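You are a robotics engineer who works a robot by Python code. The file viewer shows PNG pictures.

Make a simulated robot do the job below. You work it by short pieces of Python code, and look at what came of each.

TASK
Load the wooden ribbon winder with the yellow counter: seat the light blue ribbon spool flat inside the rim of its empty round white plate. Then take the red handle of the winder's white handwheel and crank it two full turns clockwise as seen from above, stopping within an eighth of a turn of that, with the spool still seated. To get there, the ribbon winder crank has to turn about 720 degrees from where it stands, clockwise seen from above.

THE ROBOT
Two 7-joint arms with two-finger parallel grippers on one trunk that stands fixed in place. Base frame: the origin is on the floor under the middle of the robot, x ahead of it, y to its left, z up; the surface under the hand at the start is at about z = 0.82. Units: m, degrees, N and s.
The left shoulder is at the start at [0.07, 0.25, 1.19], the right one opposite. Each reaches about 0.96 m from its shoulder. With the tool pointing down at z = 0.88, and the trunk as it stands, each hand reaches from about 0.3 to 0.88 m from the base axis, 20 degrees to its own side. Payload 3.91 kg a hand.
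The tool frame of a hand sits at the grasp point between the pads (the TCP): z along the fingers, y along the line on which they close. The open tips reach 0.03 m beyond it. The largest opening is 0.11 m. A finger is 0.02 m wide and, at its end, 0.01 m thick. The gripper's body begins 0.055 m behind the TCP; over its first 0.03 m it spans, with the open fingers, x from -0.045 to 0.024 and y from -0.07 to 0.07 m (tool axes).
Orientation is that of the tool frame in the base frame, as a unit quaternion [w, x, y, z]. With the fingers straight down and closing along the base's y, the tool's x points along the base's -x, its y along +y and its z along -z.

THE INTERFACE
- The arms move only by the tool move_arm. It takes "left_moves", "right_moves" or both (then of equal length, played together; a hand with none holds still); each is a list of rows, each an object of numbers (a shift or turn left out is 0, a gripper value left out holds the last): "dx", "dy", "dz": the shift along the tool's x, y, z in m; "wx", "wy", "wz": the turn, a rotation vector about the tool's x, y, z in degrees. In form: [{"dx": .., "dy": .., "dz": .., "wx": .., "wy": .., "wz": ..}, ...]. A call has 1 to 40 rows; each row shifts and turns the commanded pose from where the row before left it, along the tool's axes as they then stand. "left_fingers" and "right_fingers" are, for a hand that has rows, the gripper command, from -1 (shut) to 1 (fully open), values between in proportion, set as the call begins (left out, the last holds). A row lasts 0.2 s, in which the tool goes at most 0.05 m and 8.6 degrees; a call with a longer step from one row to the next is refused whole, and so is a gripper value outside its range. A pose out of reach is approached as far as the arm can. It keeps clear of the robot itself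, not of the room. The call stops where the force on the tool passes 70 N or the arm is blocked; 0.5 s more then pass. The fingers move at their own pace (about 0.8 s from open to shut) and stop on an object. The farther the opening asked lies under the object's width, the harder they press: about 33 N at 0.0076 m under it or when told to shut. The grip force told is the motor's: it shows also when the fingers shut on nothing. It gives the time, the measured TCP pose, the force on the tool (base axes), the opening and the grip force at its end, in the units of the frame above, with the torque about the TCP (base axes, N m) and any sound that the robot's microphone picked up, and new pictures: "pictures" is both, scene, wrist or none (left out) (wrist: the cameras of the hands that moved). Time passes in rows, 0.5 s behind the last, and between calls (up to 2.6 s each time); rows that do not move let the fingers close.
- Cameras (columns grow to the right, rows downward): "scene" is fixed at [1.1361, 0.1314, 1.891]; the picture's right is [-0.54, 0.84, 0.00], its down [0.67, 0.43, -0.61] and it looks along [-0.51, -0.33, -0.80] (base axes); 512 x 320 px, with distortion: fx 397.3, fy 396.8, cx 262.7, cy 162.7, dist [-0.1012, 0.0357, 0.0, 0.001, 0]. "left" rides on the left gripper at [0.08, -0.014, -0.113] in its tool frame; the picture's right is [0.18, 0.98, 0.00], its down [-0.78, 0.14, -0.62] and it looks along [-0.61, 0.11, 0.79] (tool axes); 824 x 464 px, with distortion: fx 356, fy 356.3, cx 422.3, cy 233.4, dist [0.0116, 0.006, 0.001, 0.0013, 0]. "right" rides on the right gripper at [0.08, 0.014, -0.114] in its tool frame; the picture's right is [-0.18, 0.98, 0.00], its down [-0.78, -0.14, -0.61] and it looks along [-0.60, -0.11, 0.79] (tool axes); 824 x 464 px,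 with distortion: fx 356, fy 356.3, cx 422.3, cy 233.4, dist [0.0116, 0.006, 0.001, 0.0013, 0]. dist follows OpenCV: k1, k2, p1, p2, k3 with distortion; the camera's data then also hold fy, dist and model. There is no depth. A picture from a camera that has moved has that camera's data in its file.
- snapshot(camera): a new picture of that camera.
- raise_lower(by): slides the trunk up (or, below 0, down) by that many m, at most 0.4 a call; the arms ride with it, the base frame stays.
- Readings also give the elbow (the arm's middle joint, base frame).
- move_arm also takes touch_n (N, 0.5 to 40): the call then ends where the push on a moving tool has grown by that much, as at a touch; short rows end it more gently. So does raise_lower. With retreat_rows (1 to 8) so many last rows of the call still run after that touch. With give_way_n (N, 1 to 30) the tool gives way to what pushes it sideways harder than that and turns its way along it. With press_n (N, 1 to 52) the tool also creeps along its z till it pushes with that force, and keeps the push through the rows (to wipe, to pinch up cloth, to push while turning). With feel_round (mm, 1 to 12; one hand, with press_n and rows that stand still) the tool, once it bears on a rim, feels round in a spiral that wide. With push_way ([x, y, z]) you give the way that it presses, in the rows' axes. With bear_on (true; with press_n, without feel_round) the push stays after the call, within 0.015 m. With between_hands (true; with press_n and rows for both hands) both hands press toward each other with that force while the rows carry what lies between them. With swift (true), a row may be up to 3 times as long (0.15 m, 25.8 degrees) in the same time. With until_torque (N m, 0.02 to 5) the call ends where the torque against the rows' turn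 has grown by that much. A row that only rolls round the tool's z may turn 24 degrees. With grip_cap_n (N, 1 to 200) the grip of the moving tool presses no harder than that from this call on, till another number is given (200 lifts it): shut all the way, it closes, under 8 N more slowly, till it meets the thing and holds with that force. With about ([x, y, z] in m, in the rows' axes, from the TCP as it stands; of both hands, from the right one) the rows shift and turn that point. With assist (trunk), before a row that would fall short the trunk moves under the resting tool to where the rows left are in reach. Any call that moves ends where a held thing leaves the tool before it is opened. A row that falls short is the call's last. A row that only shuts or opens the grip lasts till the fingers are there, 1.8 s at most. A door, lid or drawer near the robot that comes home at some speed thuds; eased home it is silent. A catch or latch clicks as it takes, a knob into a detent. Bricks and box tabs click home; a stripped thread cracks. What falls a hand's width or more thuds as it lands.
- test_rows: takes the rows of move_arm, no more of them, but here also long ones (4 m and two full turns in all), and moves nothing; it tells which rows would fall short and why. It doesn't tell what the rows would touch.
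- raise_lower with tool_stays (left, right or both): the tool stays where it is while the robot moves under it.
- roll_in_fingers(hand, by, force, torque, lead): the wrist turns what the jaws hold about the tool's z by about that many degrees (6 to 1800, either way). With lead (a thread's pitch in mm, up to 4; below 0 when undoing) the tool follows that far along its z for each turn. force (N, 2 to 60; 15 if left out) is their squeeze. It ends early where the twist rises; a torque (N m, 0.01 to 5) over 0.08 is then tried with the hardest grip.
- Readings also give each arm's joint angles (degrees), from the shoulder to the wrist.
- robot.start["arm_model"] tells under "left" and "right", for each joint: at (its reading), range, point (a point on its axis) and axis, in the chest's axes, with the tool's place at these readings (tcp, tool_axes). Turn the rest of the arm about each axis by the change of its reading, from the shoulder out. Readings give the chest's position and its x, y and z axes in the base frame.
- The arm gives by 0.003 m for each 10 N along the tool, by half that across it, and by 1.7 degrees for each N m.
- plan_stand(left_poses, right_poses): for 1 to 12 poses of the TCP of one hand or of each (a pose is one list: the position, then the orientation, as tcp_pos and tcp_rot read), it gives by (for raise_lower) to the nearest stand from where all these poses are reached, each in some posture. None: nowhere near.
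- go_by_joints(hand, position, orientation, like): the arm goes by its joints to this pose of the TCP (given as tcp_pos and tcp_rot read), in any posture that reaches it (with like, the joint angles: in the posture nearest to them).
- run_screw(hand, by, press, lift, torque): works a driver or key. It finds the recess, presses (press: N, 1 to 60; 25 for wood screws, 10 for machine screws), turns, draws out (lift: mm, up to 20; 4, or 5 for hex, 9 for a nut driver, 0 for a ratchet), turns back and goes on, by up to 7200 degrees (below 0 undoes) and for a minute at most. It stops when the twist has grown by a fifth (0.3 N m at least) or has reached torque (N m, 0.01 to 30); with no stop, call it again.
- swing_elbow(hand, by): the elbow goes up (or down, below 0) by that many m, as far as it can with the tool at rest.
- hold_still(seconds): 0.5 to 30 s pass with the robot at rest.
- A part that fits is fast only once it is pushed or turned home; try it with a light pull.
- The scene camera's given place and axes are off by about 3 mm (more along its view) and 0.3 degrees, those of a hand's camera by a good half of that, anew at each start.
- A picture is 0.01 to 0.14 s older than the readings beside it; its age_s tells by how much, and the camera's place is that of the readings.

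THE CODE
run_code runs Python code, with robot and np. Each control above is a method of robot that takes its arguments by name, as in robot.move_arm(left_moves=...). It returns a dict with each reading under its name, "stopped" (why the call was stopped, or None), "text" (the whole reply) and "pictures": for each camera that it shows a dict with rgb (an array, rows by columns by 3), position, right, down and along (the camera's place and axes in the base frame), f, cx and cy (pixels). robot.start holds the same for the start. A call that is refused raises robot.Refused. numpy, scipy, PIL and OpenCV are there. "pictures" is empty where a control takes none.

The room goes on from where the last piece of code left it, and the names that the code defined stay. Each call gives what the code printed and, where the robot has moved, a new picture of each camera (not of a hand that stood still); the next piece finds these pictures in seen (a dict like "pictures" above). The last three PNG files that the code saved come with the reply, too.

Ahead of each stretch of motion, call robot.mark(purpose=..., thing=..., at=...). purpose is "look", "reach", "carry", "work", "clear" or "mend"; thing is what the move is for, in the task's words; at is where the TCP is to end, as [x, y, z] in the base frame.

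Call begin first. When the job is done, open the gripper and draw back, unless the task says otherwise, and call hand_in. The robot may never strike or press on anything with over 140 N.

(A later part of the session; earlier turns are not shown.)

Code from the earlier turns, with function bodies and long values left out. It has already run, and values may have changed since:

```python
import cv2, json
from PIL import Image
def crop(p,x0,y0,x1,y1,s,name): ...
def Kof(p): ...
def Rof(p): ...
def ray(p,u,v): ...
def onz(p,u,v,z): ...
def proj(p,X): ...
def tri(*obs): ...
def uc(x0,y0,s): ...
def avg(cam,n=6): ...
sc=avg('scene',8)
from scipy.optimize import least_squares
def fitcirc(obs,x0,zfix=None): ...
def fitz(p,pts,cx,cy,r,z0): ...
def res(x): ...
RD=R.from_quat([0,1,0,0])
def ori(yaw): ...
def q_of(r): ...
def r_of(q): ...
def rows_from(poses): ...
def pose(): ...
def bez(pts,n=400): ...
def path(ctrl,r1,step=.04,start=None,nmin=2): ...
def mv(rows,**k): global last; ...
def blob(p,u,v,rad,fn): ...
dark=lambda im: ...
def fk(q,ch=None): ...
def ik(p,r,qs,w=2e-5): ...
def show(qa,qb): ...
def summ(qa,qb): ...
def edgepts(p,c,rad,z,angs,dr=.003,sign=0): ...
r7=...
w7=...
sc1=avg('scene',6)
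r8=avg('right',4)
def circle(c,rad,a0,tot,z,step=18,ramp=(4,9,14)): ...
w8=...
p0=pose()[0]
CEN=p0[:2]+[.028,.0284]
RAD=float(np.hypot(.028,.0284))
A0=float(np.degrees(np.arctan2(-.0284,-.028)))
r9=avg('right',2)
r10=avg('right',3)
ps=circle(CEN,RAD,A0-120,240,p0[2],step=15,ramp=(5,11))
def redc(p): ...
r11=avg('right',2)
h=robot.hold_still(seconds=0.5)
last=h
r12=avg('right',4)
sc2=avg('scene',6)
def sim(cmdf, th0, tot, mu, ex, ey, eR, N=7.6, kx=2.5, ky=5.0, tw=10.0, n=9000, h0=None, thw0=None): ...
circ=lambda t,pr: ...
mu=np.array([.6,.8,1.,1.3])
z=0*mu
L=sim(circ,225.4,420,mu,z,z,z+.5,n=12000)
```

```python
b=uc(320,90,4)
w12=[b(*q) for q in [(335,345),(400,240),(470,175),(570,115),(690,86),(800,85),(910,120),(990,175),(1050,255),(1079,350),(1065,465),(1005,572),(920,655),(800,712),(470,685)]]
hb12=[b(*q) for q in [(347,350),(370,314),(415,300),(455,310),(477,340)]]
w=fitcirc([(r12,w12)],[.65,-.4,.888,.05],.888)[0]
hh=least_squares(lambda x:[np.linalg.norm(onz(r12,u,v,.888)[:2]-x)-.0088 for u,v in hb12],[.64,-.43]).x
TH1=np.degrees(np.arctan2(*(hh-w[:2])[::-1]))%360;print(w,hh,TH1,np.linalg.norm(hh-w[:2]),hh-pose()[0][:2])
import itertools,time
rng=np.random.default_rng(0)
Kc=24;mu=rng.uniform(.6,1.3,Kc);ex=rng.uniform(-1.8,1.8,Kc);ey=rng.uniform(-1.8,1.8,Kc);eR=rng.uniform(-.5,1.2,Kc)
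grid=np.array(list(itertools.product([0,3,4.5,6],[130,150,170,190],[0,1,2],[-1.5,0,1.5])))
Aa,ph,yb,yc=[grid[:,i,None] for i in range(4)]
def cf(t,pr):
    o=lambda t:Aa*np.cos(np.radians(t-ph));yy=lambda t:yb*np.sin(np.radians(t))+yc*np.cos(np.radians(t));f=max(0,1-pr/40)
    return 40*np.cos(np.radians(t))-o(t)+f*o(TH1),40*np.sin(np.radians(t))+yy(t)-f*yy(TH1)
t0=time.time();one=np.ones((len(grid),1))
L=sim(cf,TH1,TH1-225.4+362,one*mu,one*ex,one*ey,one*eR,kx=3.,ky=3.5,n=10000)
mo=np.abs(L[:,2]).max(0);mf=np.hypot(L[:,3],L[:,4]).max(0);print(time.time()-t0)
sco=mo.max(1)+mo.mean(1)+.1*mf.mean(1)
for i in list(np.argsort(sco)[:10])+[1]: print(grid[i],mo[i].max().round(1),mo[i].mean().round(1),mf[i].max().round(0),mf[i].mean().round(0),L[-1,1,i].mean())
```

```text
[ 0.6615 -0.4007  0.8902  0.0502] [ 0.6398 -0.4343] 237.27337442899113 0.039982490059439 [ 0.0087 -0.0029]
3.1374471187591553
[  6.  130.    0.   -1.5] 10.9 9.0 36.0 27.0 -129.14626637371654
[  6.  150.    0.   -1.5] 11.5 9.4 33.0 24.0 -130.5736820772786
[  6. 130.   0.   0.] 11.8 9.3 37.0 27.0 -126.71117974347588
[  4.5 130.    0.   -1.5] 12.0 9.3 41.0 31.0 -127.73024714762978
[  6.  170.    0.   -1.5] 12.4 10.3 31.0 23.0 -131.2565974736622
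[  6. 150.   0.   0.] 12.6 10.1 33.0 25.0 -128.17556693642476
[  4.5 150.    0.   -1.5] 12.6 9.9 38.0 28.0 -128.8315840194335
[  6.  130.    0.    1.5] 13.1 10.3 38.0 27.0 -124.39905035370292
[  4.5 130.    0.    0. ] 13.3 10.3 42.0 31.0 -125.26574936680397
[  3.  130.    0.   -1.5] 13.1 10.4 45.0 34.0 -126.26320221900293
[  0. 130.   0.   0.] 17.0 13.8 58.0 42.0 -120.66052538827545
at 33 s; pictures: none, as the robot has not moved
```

```python
def crank(c,rad,a0,tot,y0,y1,z,n=40):
    wgt=np.ones(n);wgt[0]=wgt[-1]=.5;e=np.r_[0,np.cumsum(wgt)]/wgt.sum()
    return [(np.array([c[0]+rad*np.cos(np.radians(a0-tot*x)),c[1]+rad*np.sin(np.radians(a0-tot*x)),z]),ori(y0+(y1-y0)*x)) for x in e]
Cw=np.array([.6613,-.4005])
for y0,y1 in [(190,-130),(185,-125)]:
    cr=crank(Cw,.04,TH1,TH1-225.4+360,y0,y1,.933,n=30)
    ps=[pose()]+[(cr[0][0],ori(y)) for y in np.linspace(0,y0,7)[:-1]]+cr
    print(y0,y1,robot.test_rows(right_moves=rows_from(ps))['text'])
```

```text
190 -130 every row is in reach
185 -125 every row is in reach
at 33 s; pictures: scene
```

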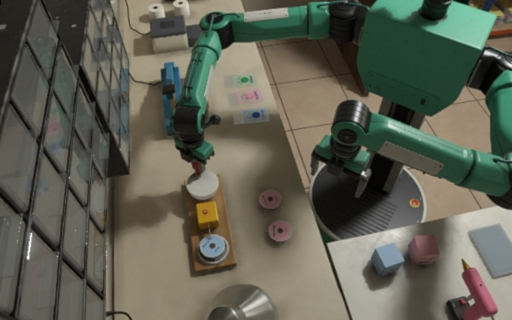

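```python
Hn=np.r_[Cw+.04*np.array([np.cos(np.radians(TH1)),np.sin(np.radians(TH1))]),.933]
robot.mark(purpose='mend',thing='red handle of the handwheel',at=Hn.tolist())
mv([dict(dx=0)],right_fingers=-0.25)
p,r=pose()
if last['right_gripper_width']>.036:
    ps=[(p,r),((p+Hn)/2,ori(6)),(Hn,ori(14))]
    rows=rows_from(ps)+[dict(wz=-x) for x in [20,23.5,23.5,23.5,23.5,23.5,22,14.5]]
    print(robot.test_rows(right_moves=rows)['text'])
    mv(rows)
r13=avg('right',4);crop(r13,240,20,560,280,4,'a.png')
```

```text
{'stopped': None, 'clock': 35.3, 'right_tcp_pos': [0.63, -0.4339, 0.9327], 'right_tcp_rot': [-0.003, 0.004, 1.0, 0.001], 'right_force': [-0.4, 0.4, -0.5], 'right_mean force': [0.82, 0.56, 0.52], 'right_ft_torque': [0.01, -0.02, -0.01], 'right_gripper_width': 0.0407, 'right_gripper_force': 0.0, 'right_joint angles': [80.7, 59.1, -85.8, 86.3, 85.6, -86.1, 27.6], 'right_elbow': [0.2886, -0.5852, 1.1541], "right joints allow a turn about the tool's z of": [140.0, -190.0], 'chest position': [0.0046, -0.0031, 1.1898]}
["right joints allow a turn about the tool's z of: [140.0, -190.0]"]
every row is in reach
{'stopped': None, 'clock': 37.7, 'right_tcp_pos': [0.6441, -0.4295, 0.9339], 'right_tcp_rot': [0.0, 0.997, 0.075, -0.001], 'right_force': [0.3, -0.1, 0.2], 'right_ft_torque': [-0.03, 0.0, 0.02], 'right_gripper_width': 0.0407, 'right_gripper_force': 0.0, 'right_joint angles': [81.8, 57.2, -87.2, 84.0, 85.9, -85.5, -161.8], 'right_elbow': [0.3019, -0.5731, 1.1569], "right joints allow a turn about the tool's z of": [330.0, -10.0], 'chest position': [0.0046, -0.0032, 1.1903]}
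["right joints allow a turn about the tool's z of: [330.0, -10.0]"]
at 38 s; pictures: scene, right, a.png
```

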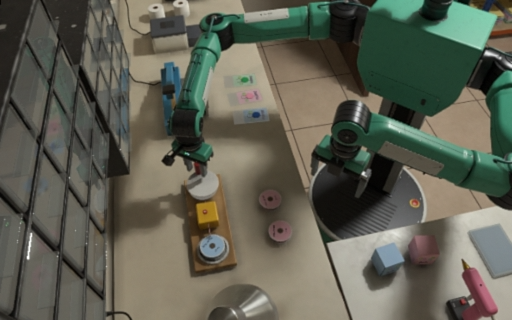

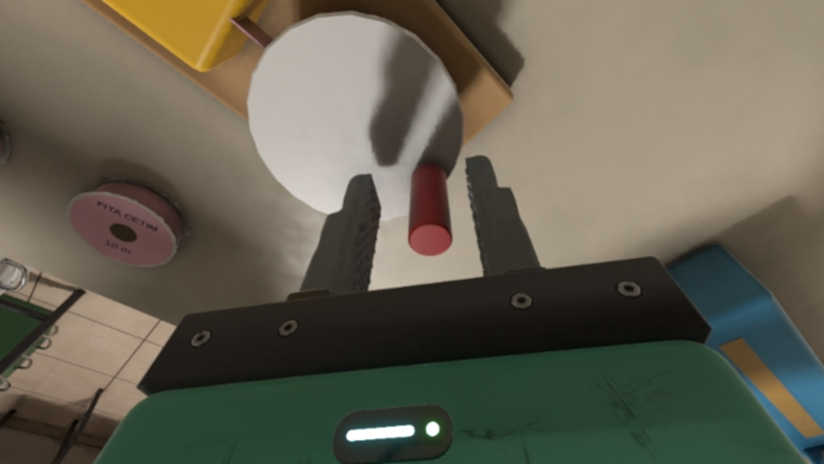

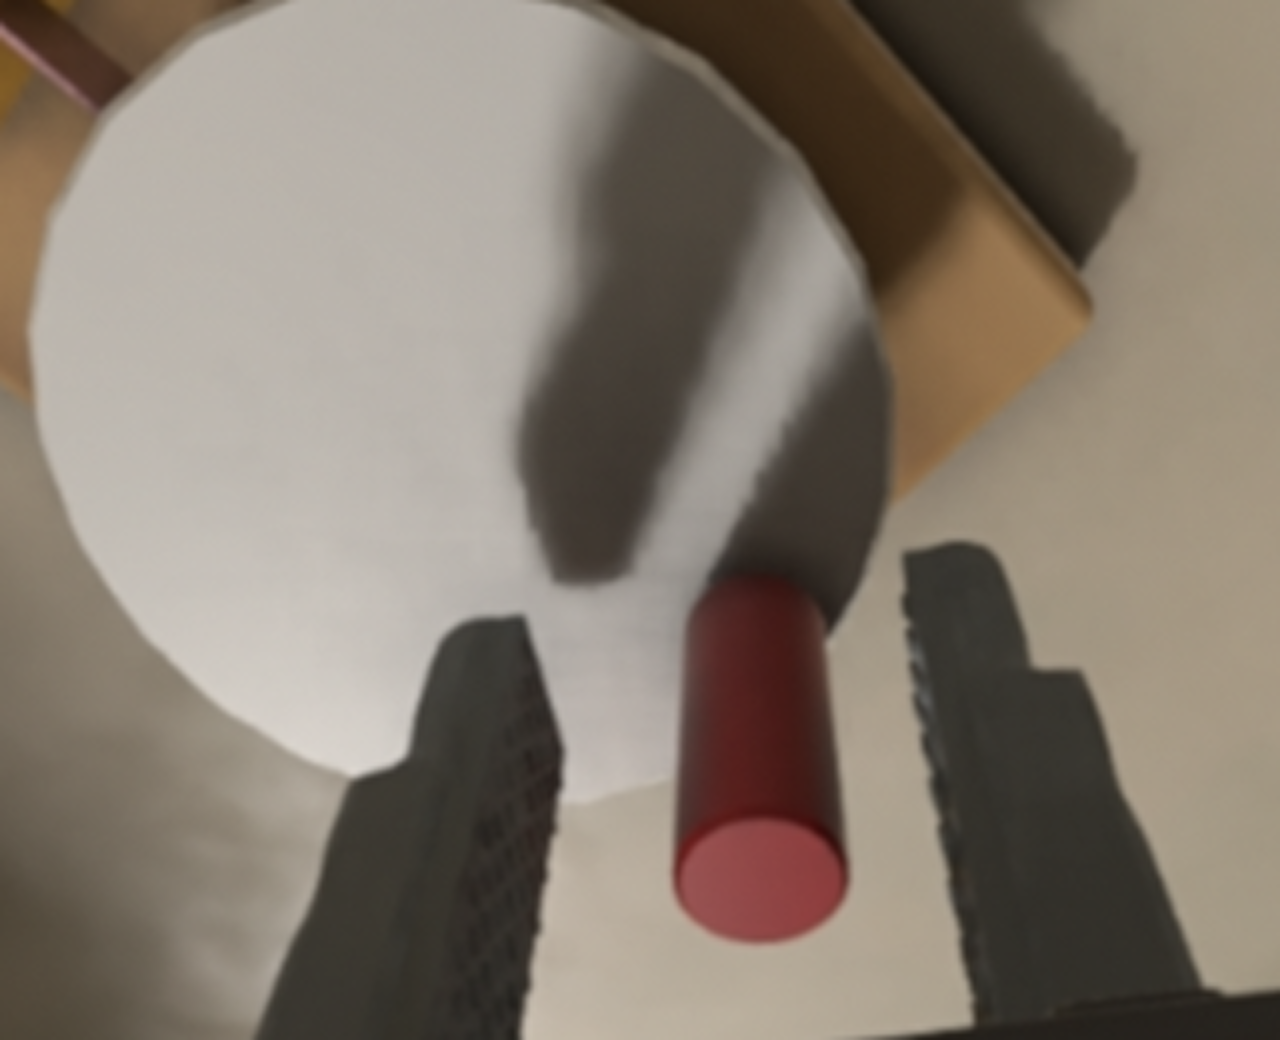

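```python
b=uc(240,20,4)
w13=[b(*q) for q in [(190,42),(103,115),(48,215),(28,328),(38,435),(77,540),(143,635),(235,713),(345,775),(580,802),(665,782),(850,605),(885,500),(893,385),(860,265),(795,155),(700,68),(590,12)]]
ht13=[b(*q) for q in [(673,880),(695,835),(760,812),(825,830),(849,878),(825,922),(760,943),(697,924)]]
print(fitcirc([(r8,w8),(r13,w13)],[.66,-.4,.88,.05]))
print(fitcirc([(r7,w7),(r8,w8),(r12,w12),(r13,w13)],[.66,-.4,.88,.05]))
for z in [.887,.889,.891]:
    w=fitcirc([(r13,w13)],[.65,-.4,z,.05],z)[0];h=fitcirc([(r13,ht13)],[.63,-.43,z,.009],z+.05)[0];d=h[:2]-w[:2]
    print(z,w,h,np.linalg.norm(d),np.degrees(np.arctan2(d[1],d[0]))%360)
p,r=pose();print(p,(r*RD.inv()).as_rotvec(degrees=True))
```

```text
(array([ 0.6605, -0.4003,  0.8922,  0.0487]), np.float64(0.0010088299527293138))
(array([ 0.6602, -0.4004,  0.8915,  0.049 ]), np.float64(0.000979420964470304))
0.887 [ 0.6586 -0.3981  0.8891  0.0499] [ 0.6354 -0.4312  0.887   0.0087] 0.04042099843834549 234.9336964531118
0.889 [ 0.6595 -0.3985  0.8892  0.0492] [ 0.637  -0.4311 -0.2824  0.0085] 0.0396262333005664 235.529682399097
0.891 [ 0.6603 -0.3989  0.8933  0.0486] [ 0.6387 -0.4311  0.8909  0.0084] 0.03883593110950223 236.14999061548292
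[ 0.6441 -0.4295  0.9339] [  -0.1719    0.     -171.3959]
at 38 s; pictures: none, as the robot has not moved
```

```python
Cw=np.array([.6612,-.3997]);TH=236.2;tot=TH-225.4+360;Y0,Y1=189.,-128.
cr=crank(Cw,.04,TH,tot,Y0,Y1,.9335,n=40)
for i,(q,r) in enumerate(cr):
    o=.0013*(1-2*min(1,i/15));cr[i]=(q+r.apply([o,0,0]),r)
robot.mark(purpose='reach',thing='red handle of the handwheel',at=cr[0][0].tolist())
mv(rows_from([(np.array([.6438,-.4295,.9335]),ori(Y0)),cr[0]])+[dict(dx=0)]*3,right_fingers=-1,grip_cap_n=8)
r14=avg('right',2);print(redc(r14),redc(r9));crop(r14,240,20,560,280,3,'a.png')
rows=rows_from(cr);t=robot.test_rows(right_moves=rows)['text'];print(t)
if 'every row is in reach' in t and .014<last['right_gripper_width']<.0195 and np.linalg.norm(last['right_force'])<9 and abs(redc(r14)[1]-199)<9:
    robot.mark(purpose='work',thing='red handle of the handwheel',at=cr[-1][0].tolist())
    mv(rows);print(cr[-1][0])
```

```text
{'stopped': None, 'clock': 39.2, 'right_tcp_pos': [0.641, -0.4327, 0.9338], 'right_tcp_rot': [0.001, 0.997, 0.075, -0.001], 'right_force': [-1.2, 1.1, -0.5], 'right_mean force': [0.19, -0.1, 0.07], 'right_ft_torque': [-0.01, -0.03, 0.02], 'right_gripper_width': 0.0201, 'right_gripper_force': 0.1, 'right_joint angles': [83.1, 57.9, -89.1, 84.5, 86.6, -84.8, -161.9], 'right_elbow': [0.2979, -0.5768, 1.1605], "right joints allow a turn about the tool's z of": [330.0, -10.0], 'chest position': [0.0052, -0.0022, 1.1895]}
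["right joints allow a turn about the tool's z of: [330.0, -10.0]"]
(np.float64(421.6010598031794), np.float64(193.4322482967449), 1321) (np.float64(418.81530944625405), np.float64(197.11074918566777), 3070)
every row is in reach
at 40 s; pictures: scene, right, a.png
```

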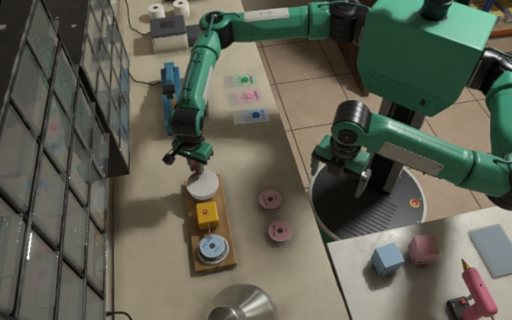

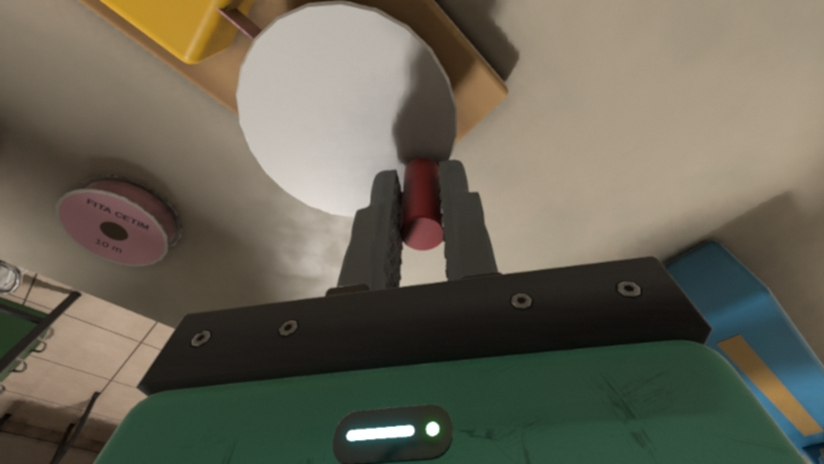

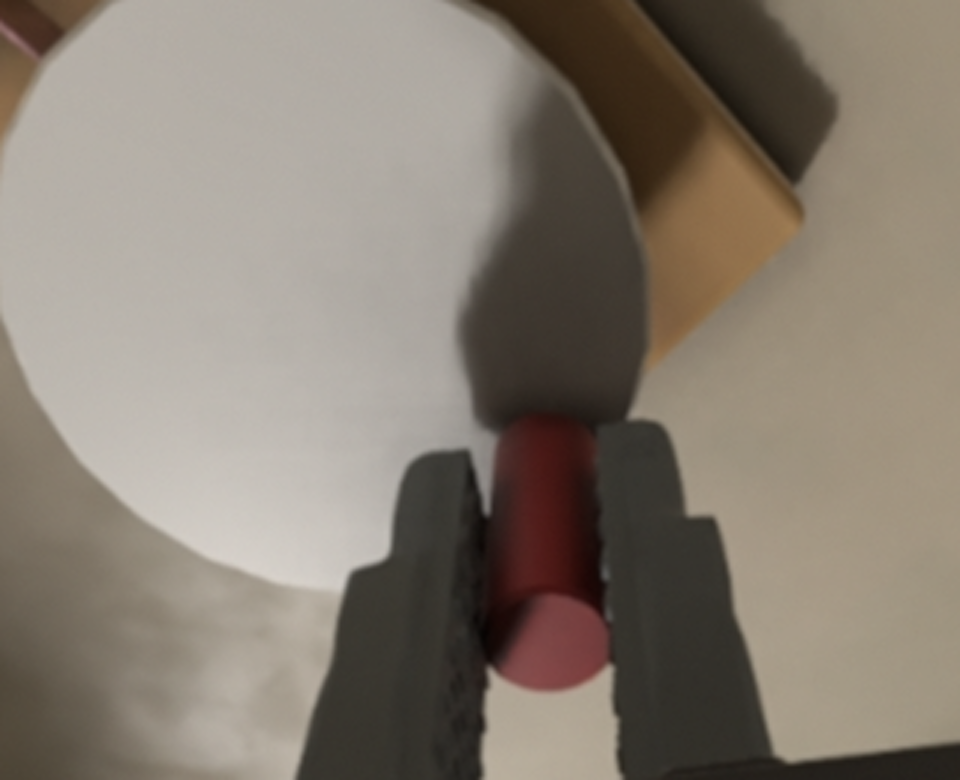

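```python
robot.mark(purpose='work',thing='red handle of the handwheel',at=cr[-1][0].tolist())
mv(rows);print(cr[-1][0])
r15=avg('right',3);sc3=avg('scene',6)
Image.fromarray(np.hstack([cv2.resize(s['rgb'][150:285,170:260],None,fx=7,fy=7,interpolation=cv2.INTER_CUBIC) for s in (sc1,sc3)])).save('c.png')
```

```text
{'stopped': None, 'clock': 47.9, 'right_tcp_pos': [0.6319, -0.4283, 0.9321], 'right_tcp_rot': [0.002, 0.902, 0.432, -0.002], 'right_force': [-0.8, -2.7, 0.5], 'right_ft_torque': [-0.19, -0.07, 0.0], 'right_gripper_width': 0.0177, 'right_gripper_force': 7.7, 'right_joint angles': [77.2, 58.3, -80.7, 86.6, 83.1, -88.2, 156.8], 'right_elbow': [0.2896, -0.5786, 1.1409], "right joints allow a turn about the tool's z of": [10.0, -320.0], 'chest position': [0.005, -0.0027, 1.1899]}
["right joints allow a turn about the tool's z of: [10.0, -320.0]"]
[ 0.6323 -0.4292  0.9335]
at 48 s; pictures: scene, right, c.png
```

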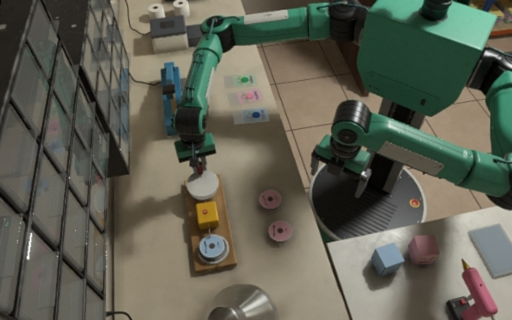

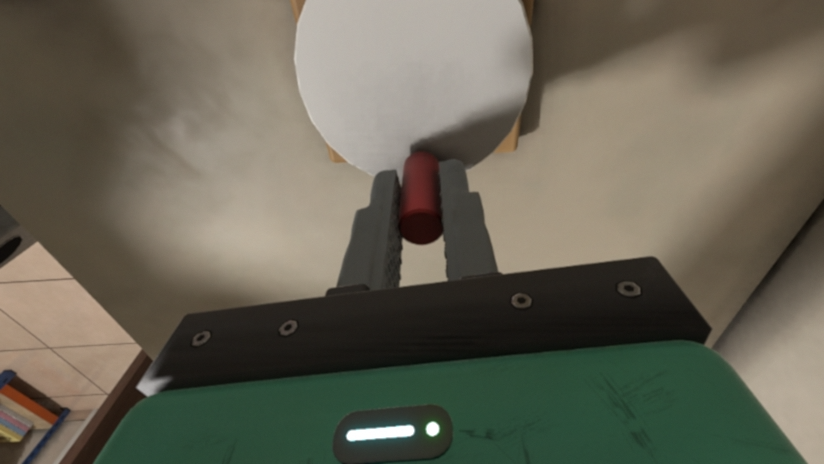

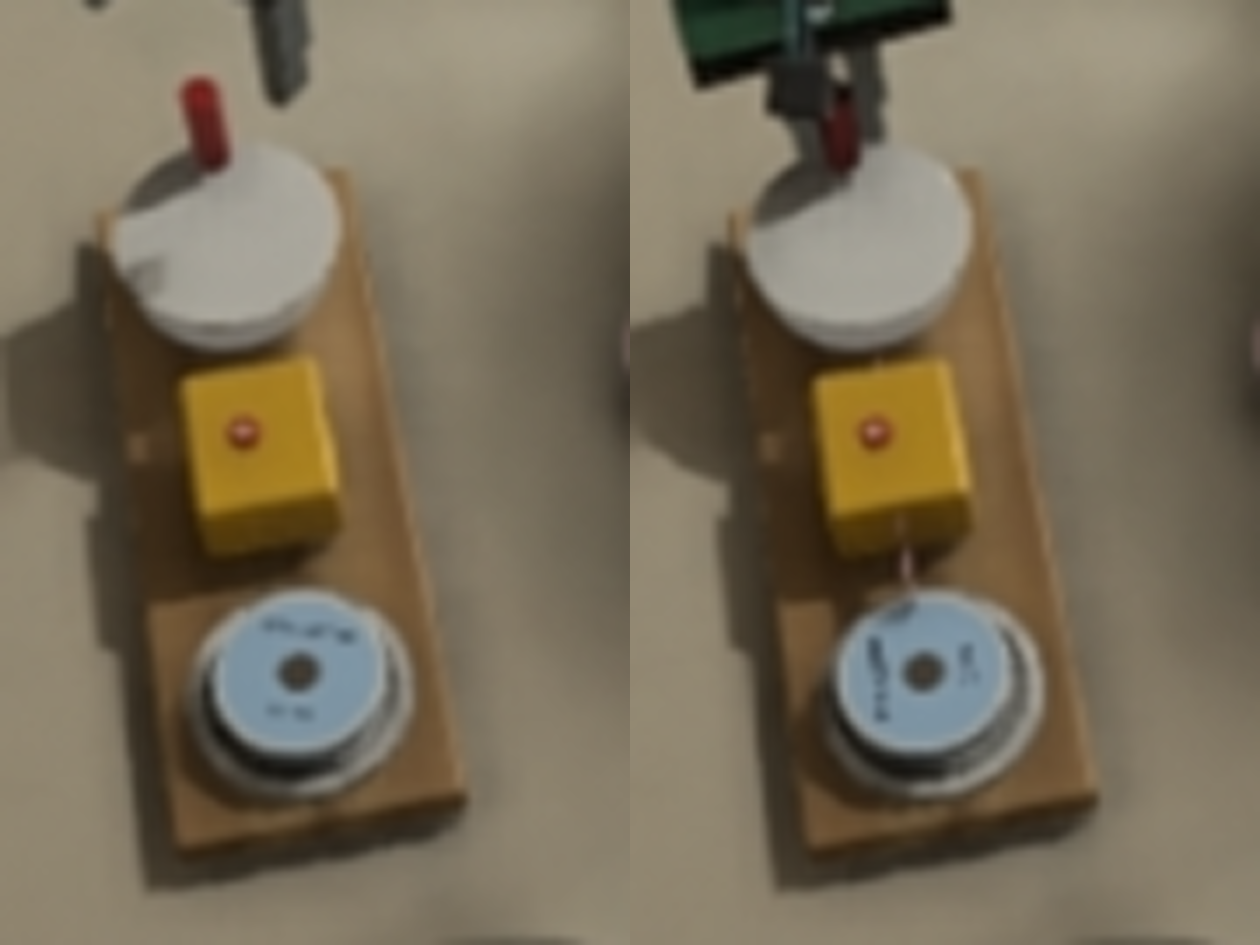

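```python
p,r=pose();E=(p[0]-.04,p[1],1.06)
robot.mark(purpose='clear',thing='red handle of the handwheel',at=[float(x) for x in E])
mv([dict(dx=0)],right_fingers=1)
if last['right_gripper_width']>.05:
    p,r=pose();mv(rows_from(path([(p[0],p[1],1.0),(p[0],p[1],1.03),E],r,step=.04)))
le2=avg('left',4);sc4=avg('scene',6)
crop(le2,0,20,260,250,4,'b.png')
Image.fromarray(np.hstack([cv2.resize(s['rgb'][50:290,150:310],None,fx=4,fy=4,interpolation=cv2.INTER_CUBIC) for s in (sc,sc4)])).save('c.png')
def redS(p):
    im=p['rgb'][155:180,188:212].astype(float);w=np.clip(im[...,0]-1.5*im[...,1],0,None);ys,xs=np.mgrid[155:180,188:212];return (w*xs).sum()/w.sum(),(w*ys).sum()/w.sum()
print(redS(sc),redS(sc4))
```

```text
{'stopped': None, 'clock': 48.7, 'right_tcp_pos': [0.6321, -0.4265, 0.9337], 'right_tcp_rot': [-0.001, 0.902, 0.431, -0.001], 'right_force': [-0.3, -0.4, -0.7], 'right_mean force': [-0.17, -0.39, 0.11], 'right_ft_torque': [0.03, 0.0, -0.03], 'right_gripper_width': 0.1099, 'right_gripper_force': 0.0, 'right_joint angles': [77.1, 58.4, -80.5, 86.6, 83.3, -87.9, 156.6], 'right_elbow': [0.289, -0.5793, 1.1432], "right joints allow a turn about the tool's z of": [10.0, -320.0], 'chest position': [0.0051, -0.0022, 1.1899]}
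["right joints allow a turn about the tool's z of: [10.0, -320.0]"]
{'stopped': None, 'clock': 50.4, 'right_tcp_pos': [0.5915, -0.4299, 1.0605], 'right_tcp_rot': [0.0, 0.901, 0.433, 0.001], 'right_force': [0.4, 0.1, -1.1], 'right_ft_torque': [-0.02, 0.03, -0.03], 'right_gripper_width': 0.1099, 'right_gripper_force': 0.0, 'right_joint angles': [86.8, 63.6, -76.2, 95.1, 89.3, -100.8, 160.0], 'right_elbow': [0.2606, -0.6015, 1.1808], "right joints allow a turn about the tool's z of": [10.0, -330.0], 'chest position': [0.0049, -0.0023, 1.1897]}
["right joints allow a turn about the tool's z of: [10.0, -330.0]"]
(np.float64(198.65033112582782), np.float64(165.8784105960265)) (np.float64(199.08213616489695), np.float64(166.61492816989383))
at 50 s; pictures: scene, right, b.png, c.png
```

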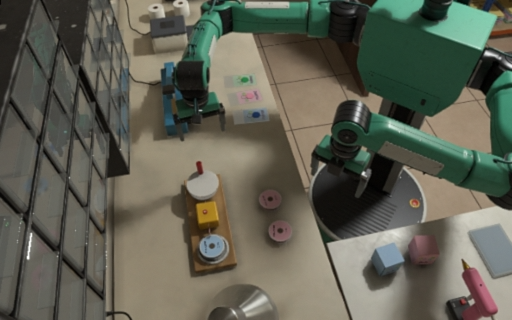

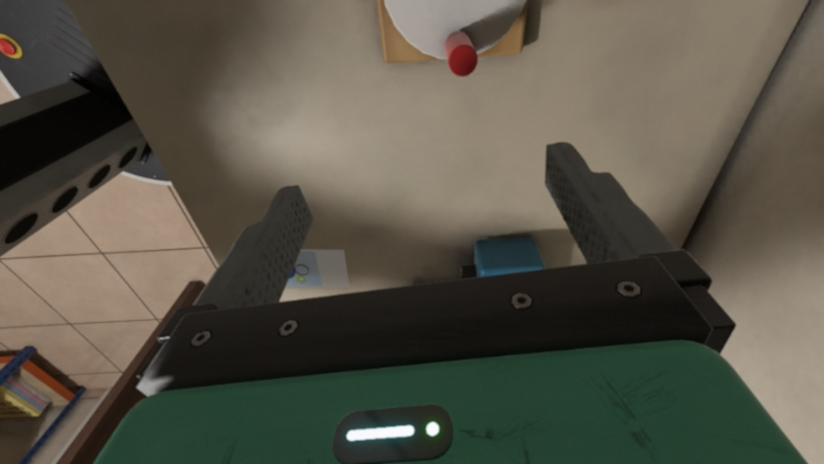

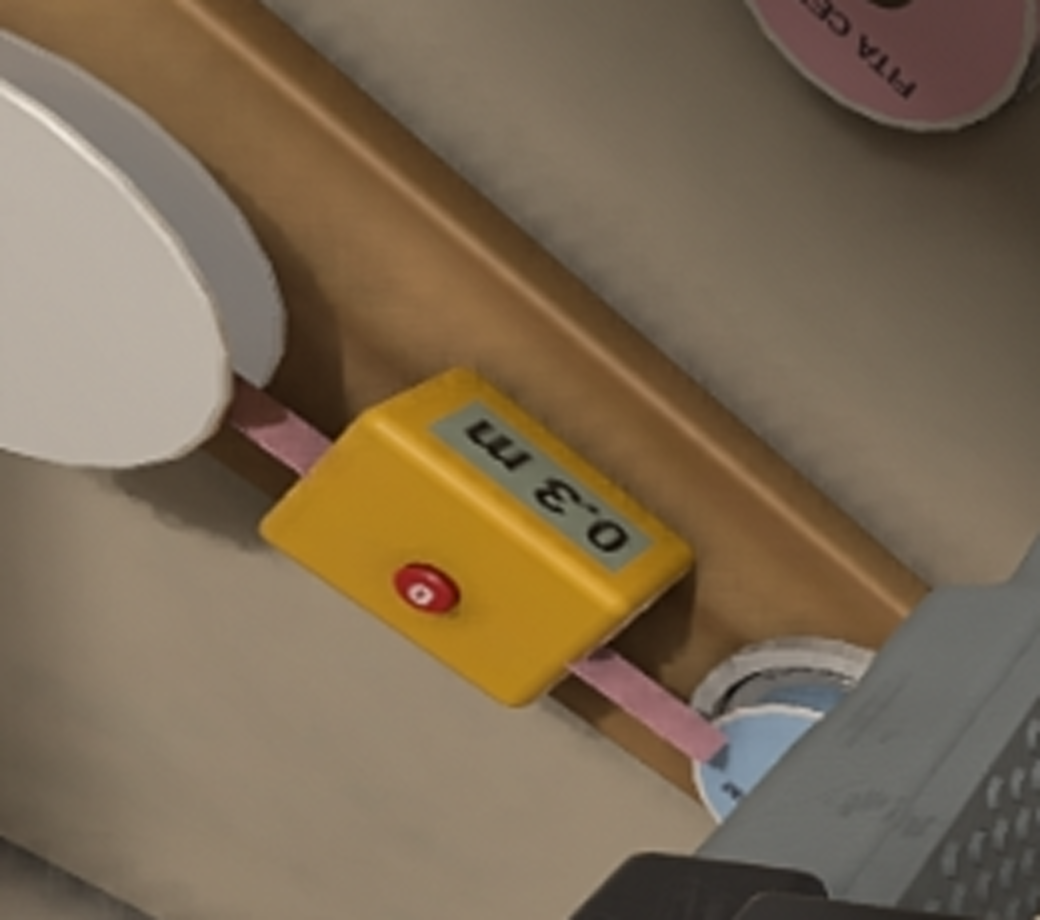

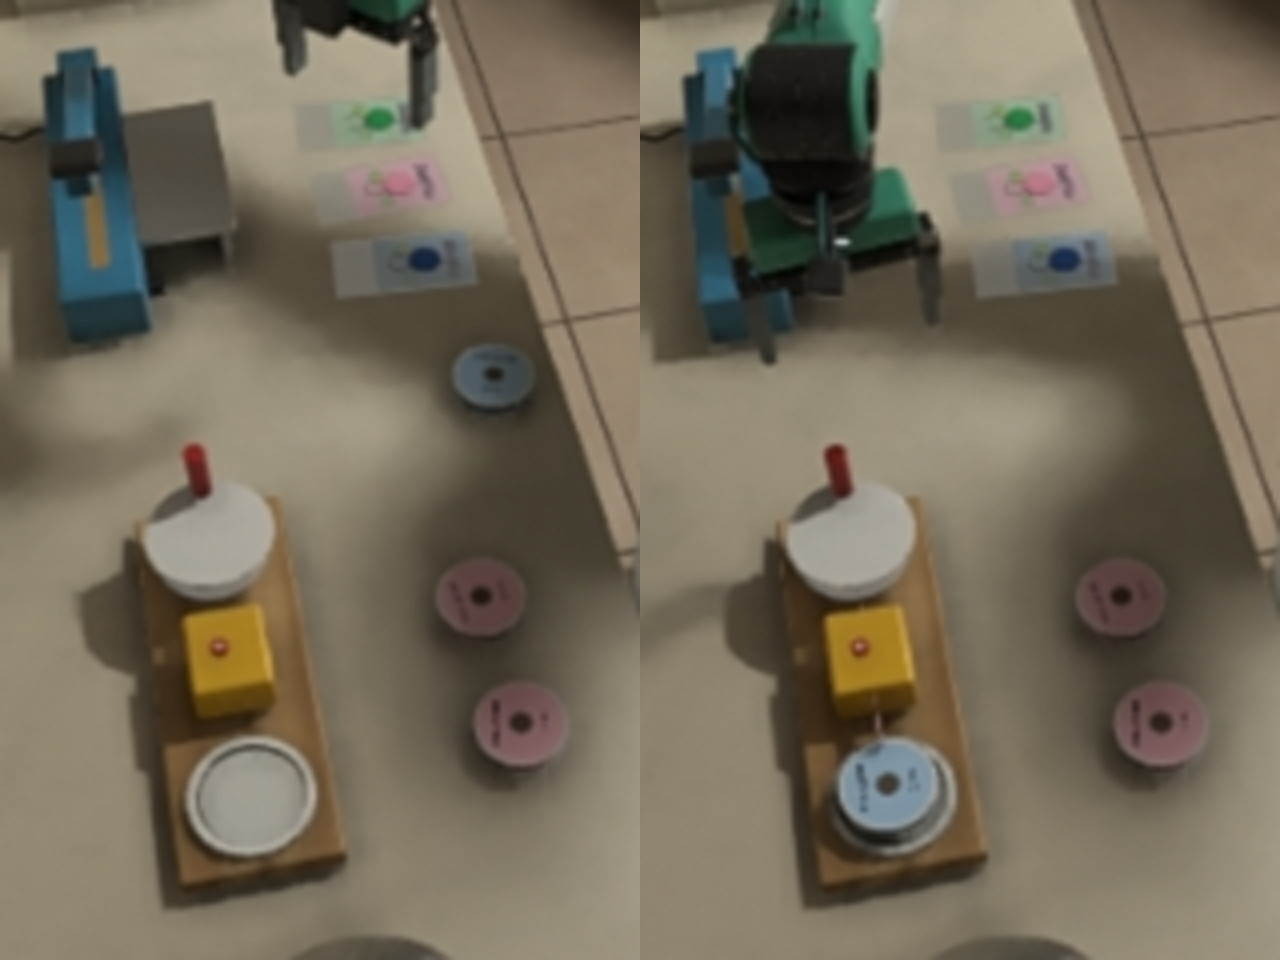

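Request:
hand_in()

```text
Handed in.
```

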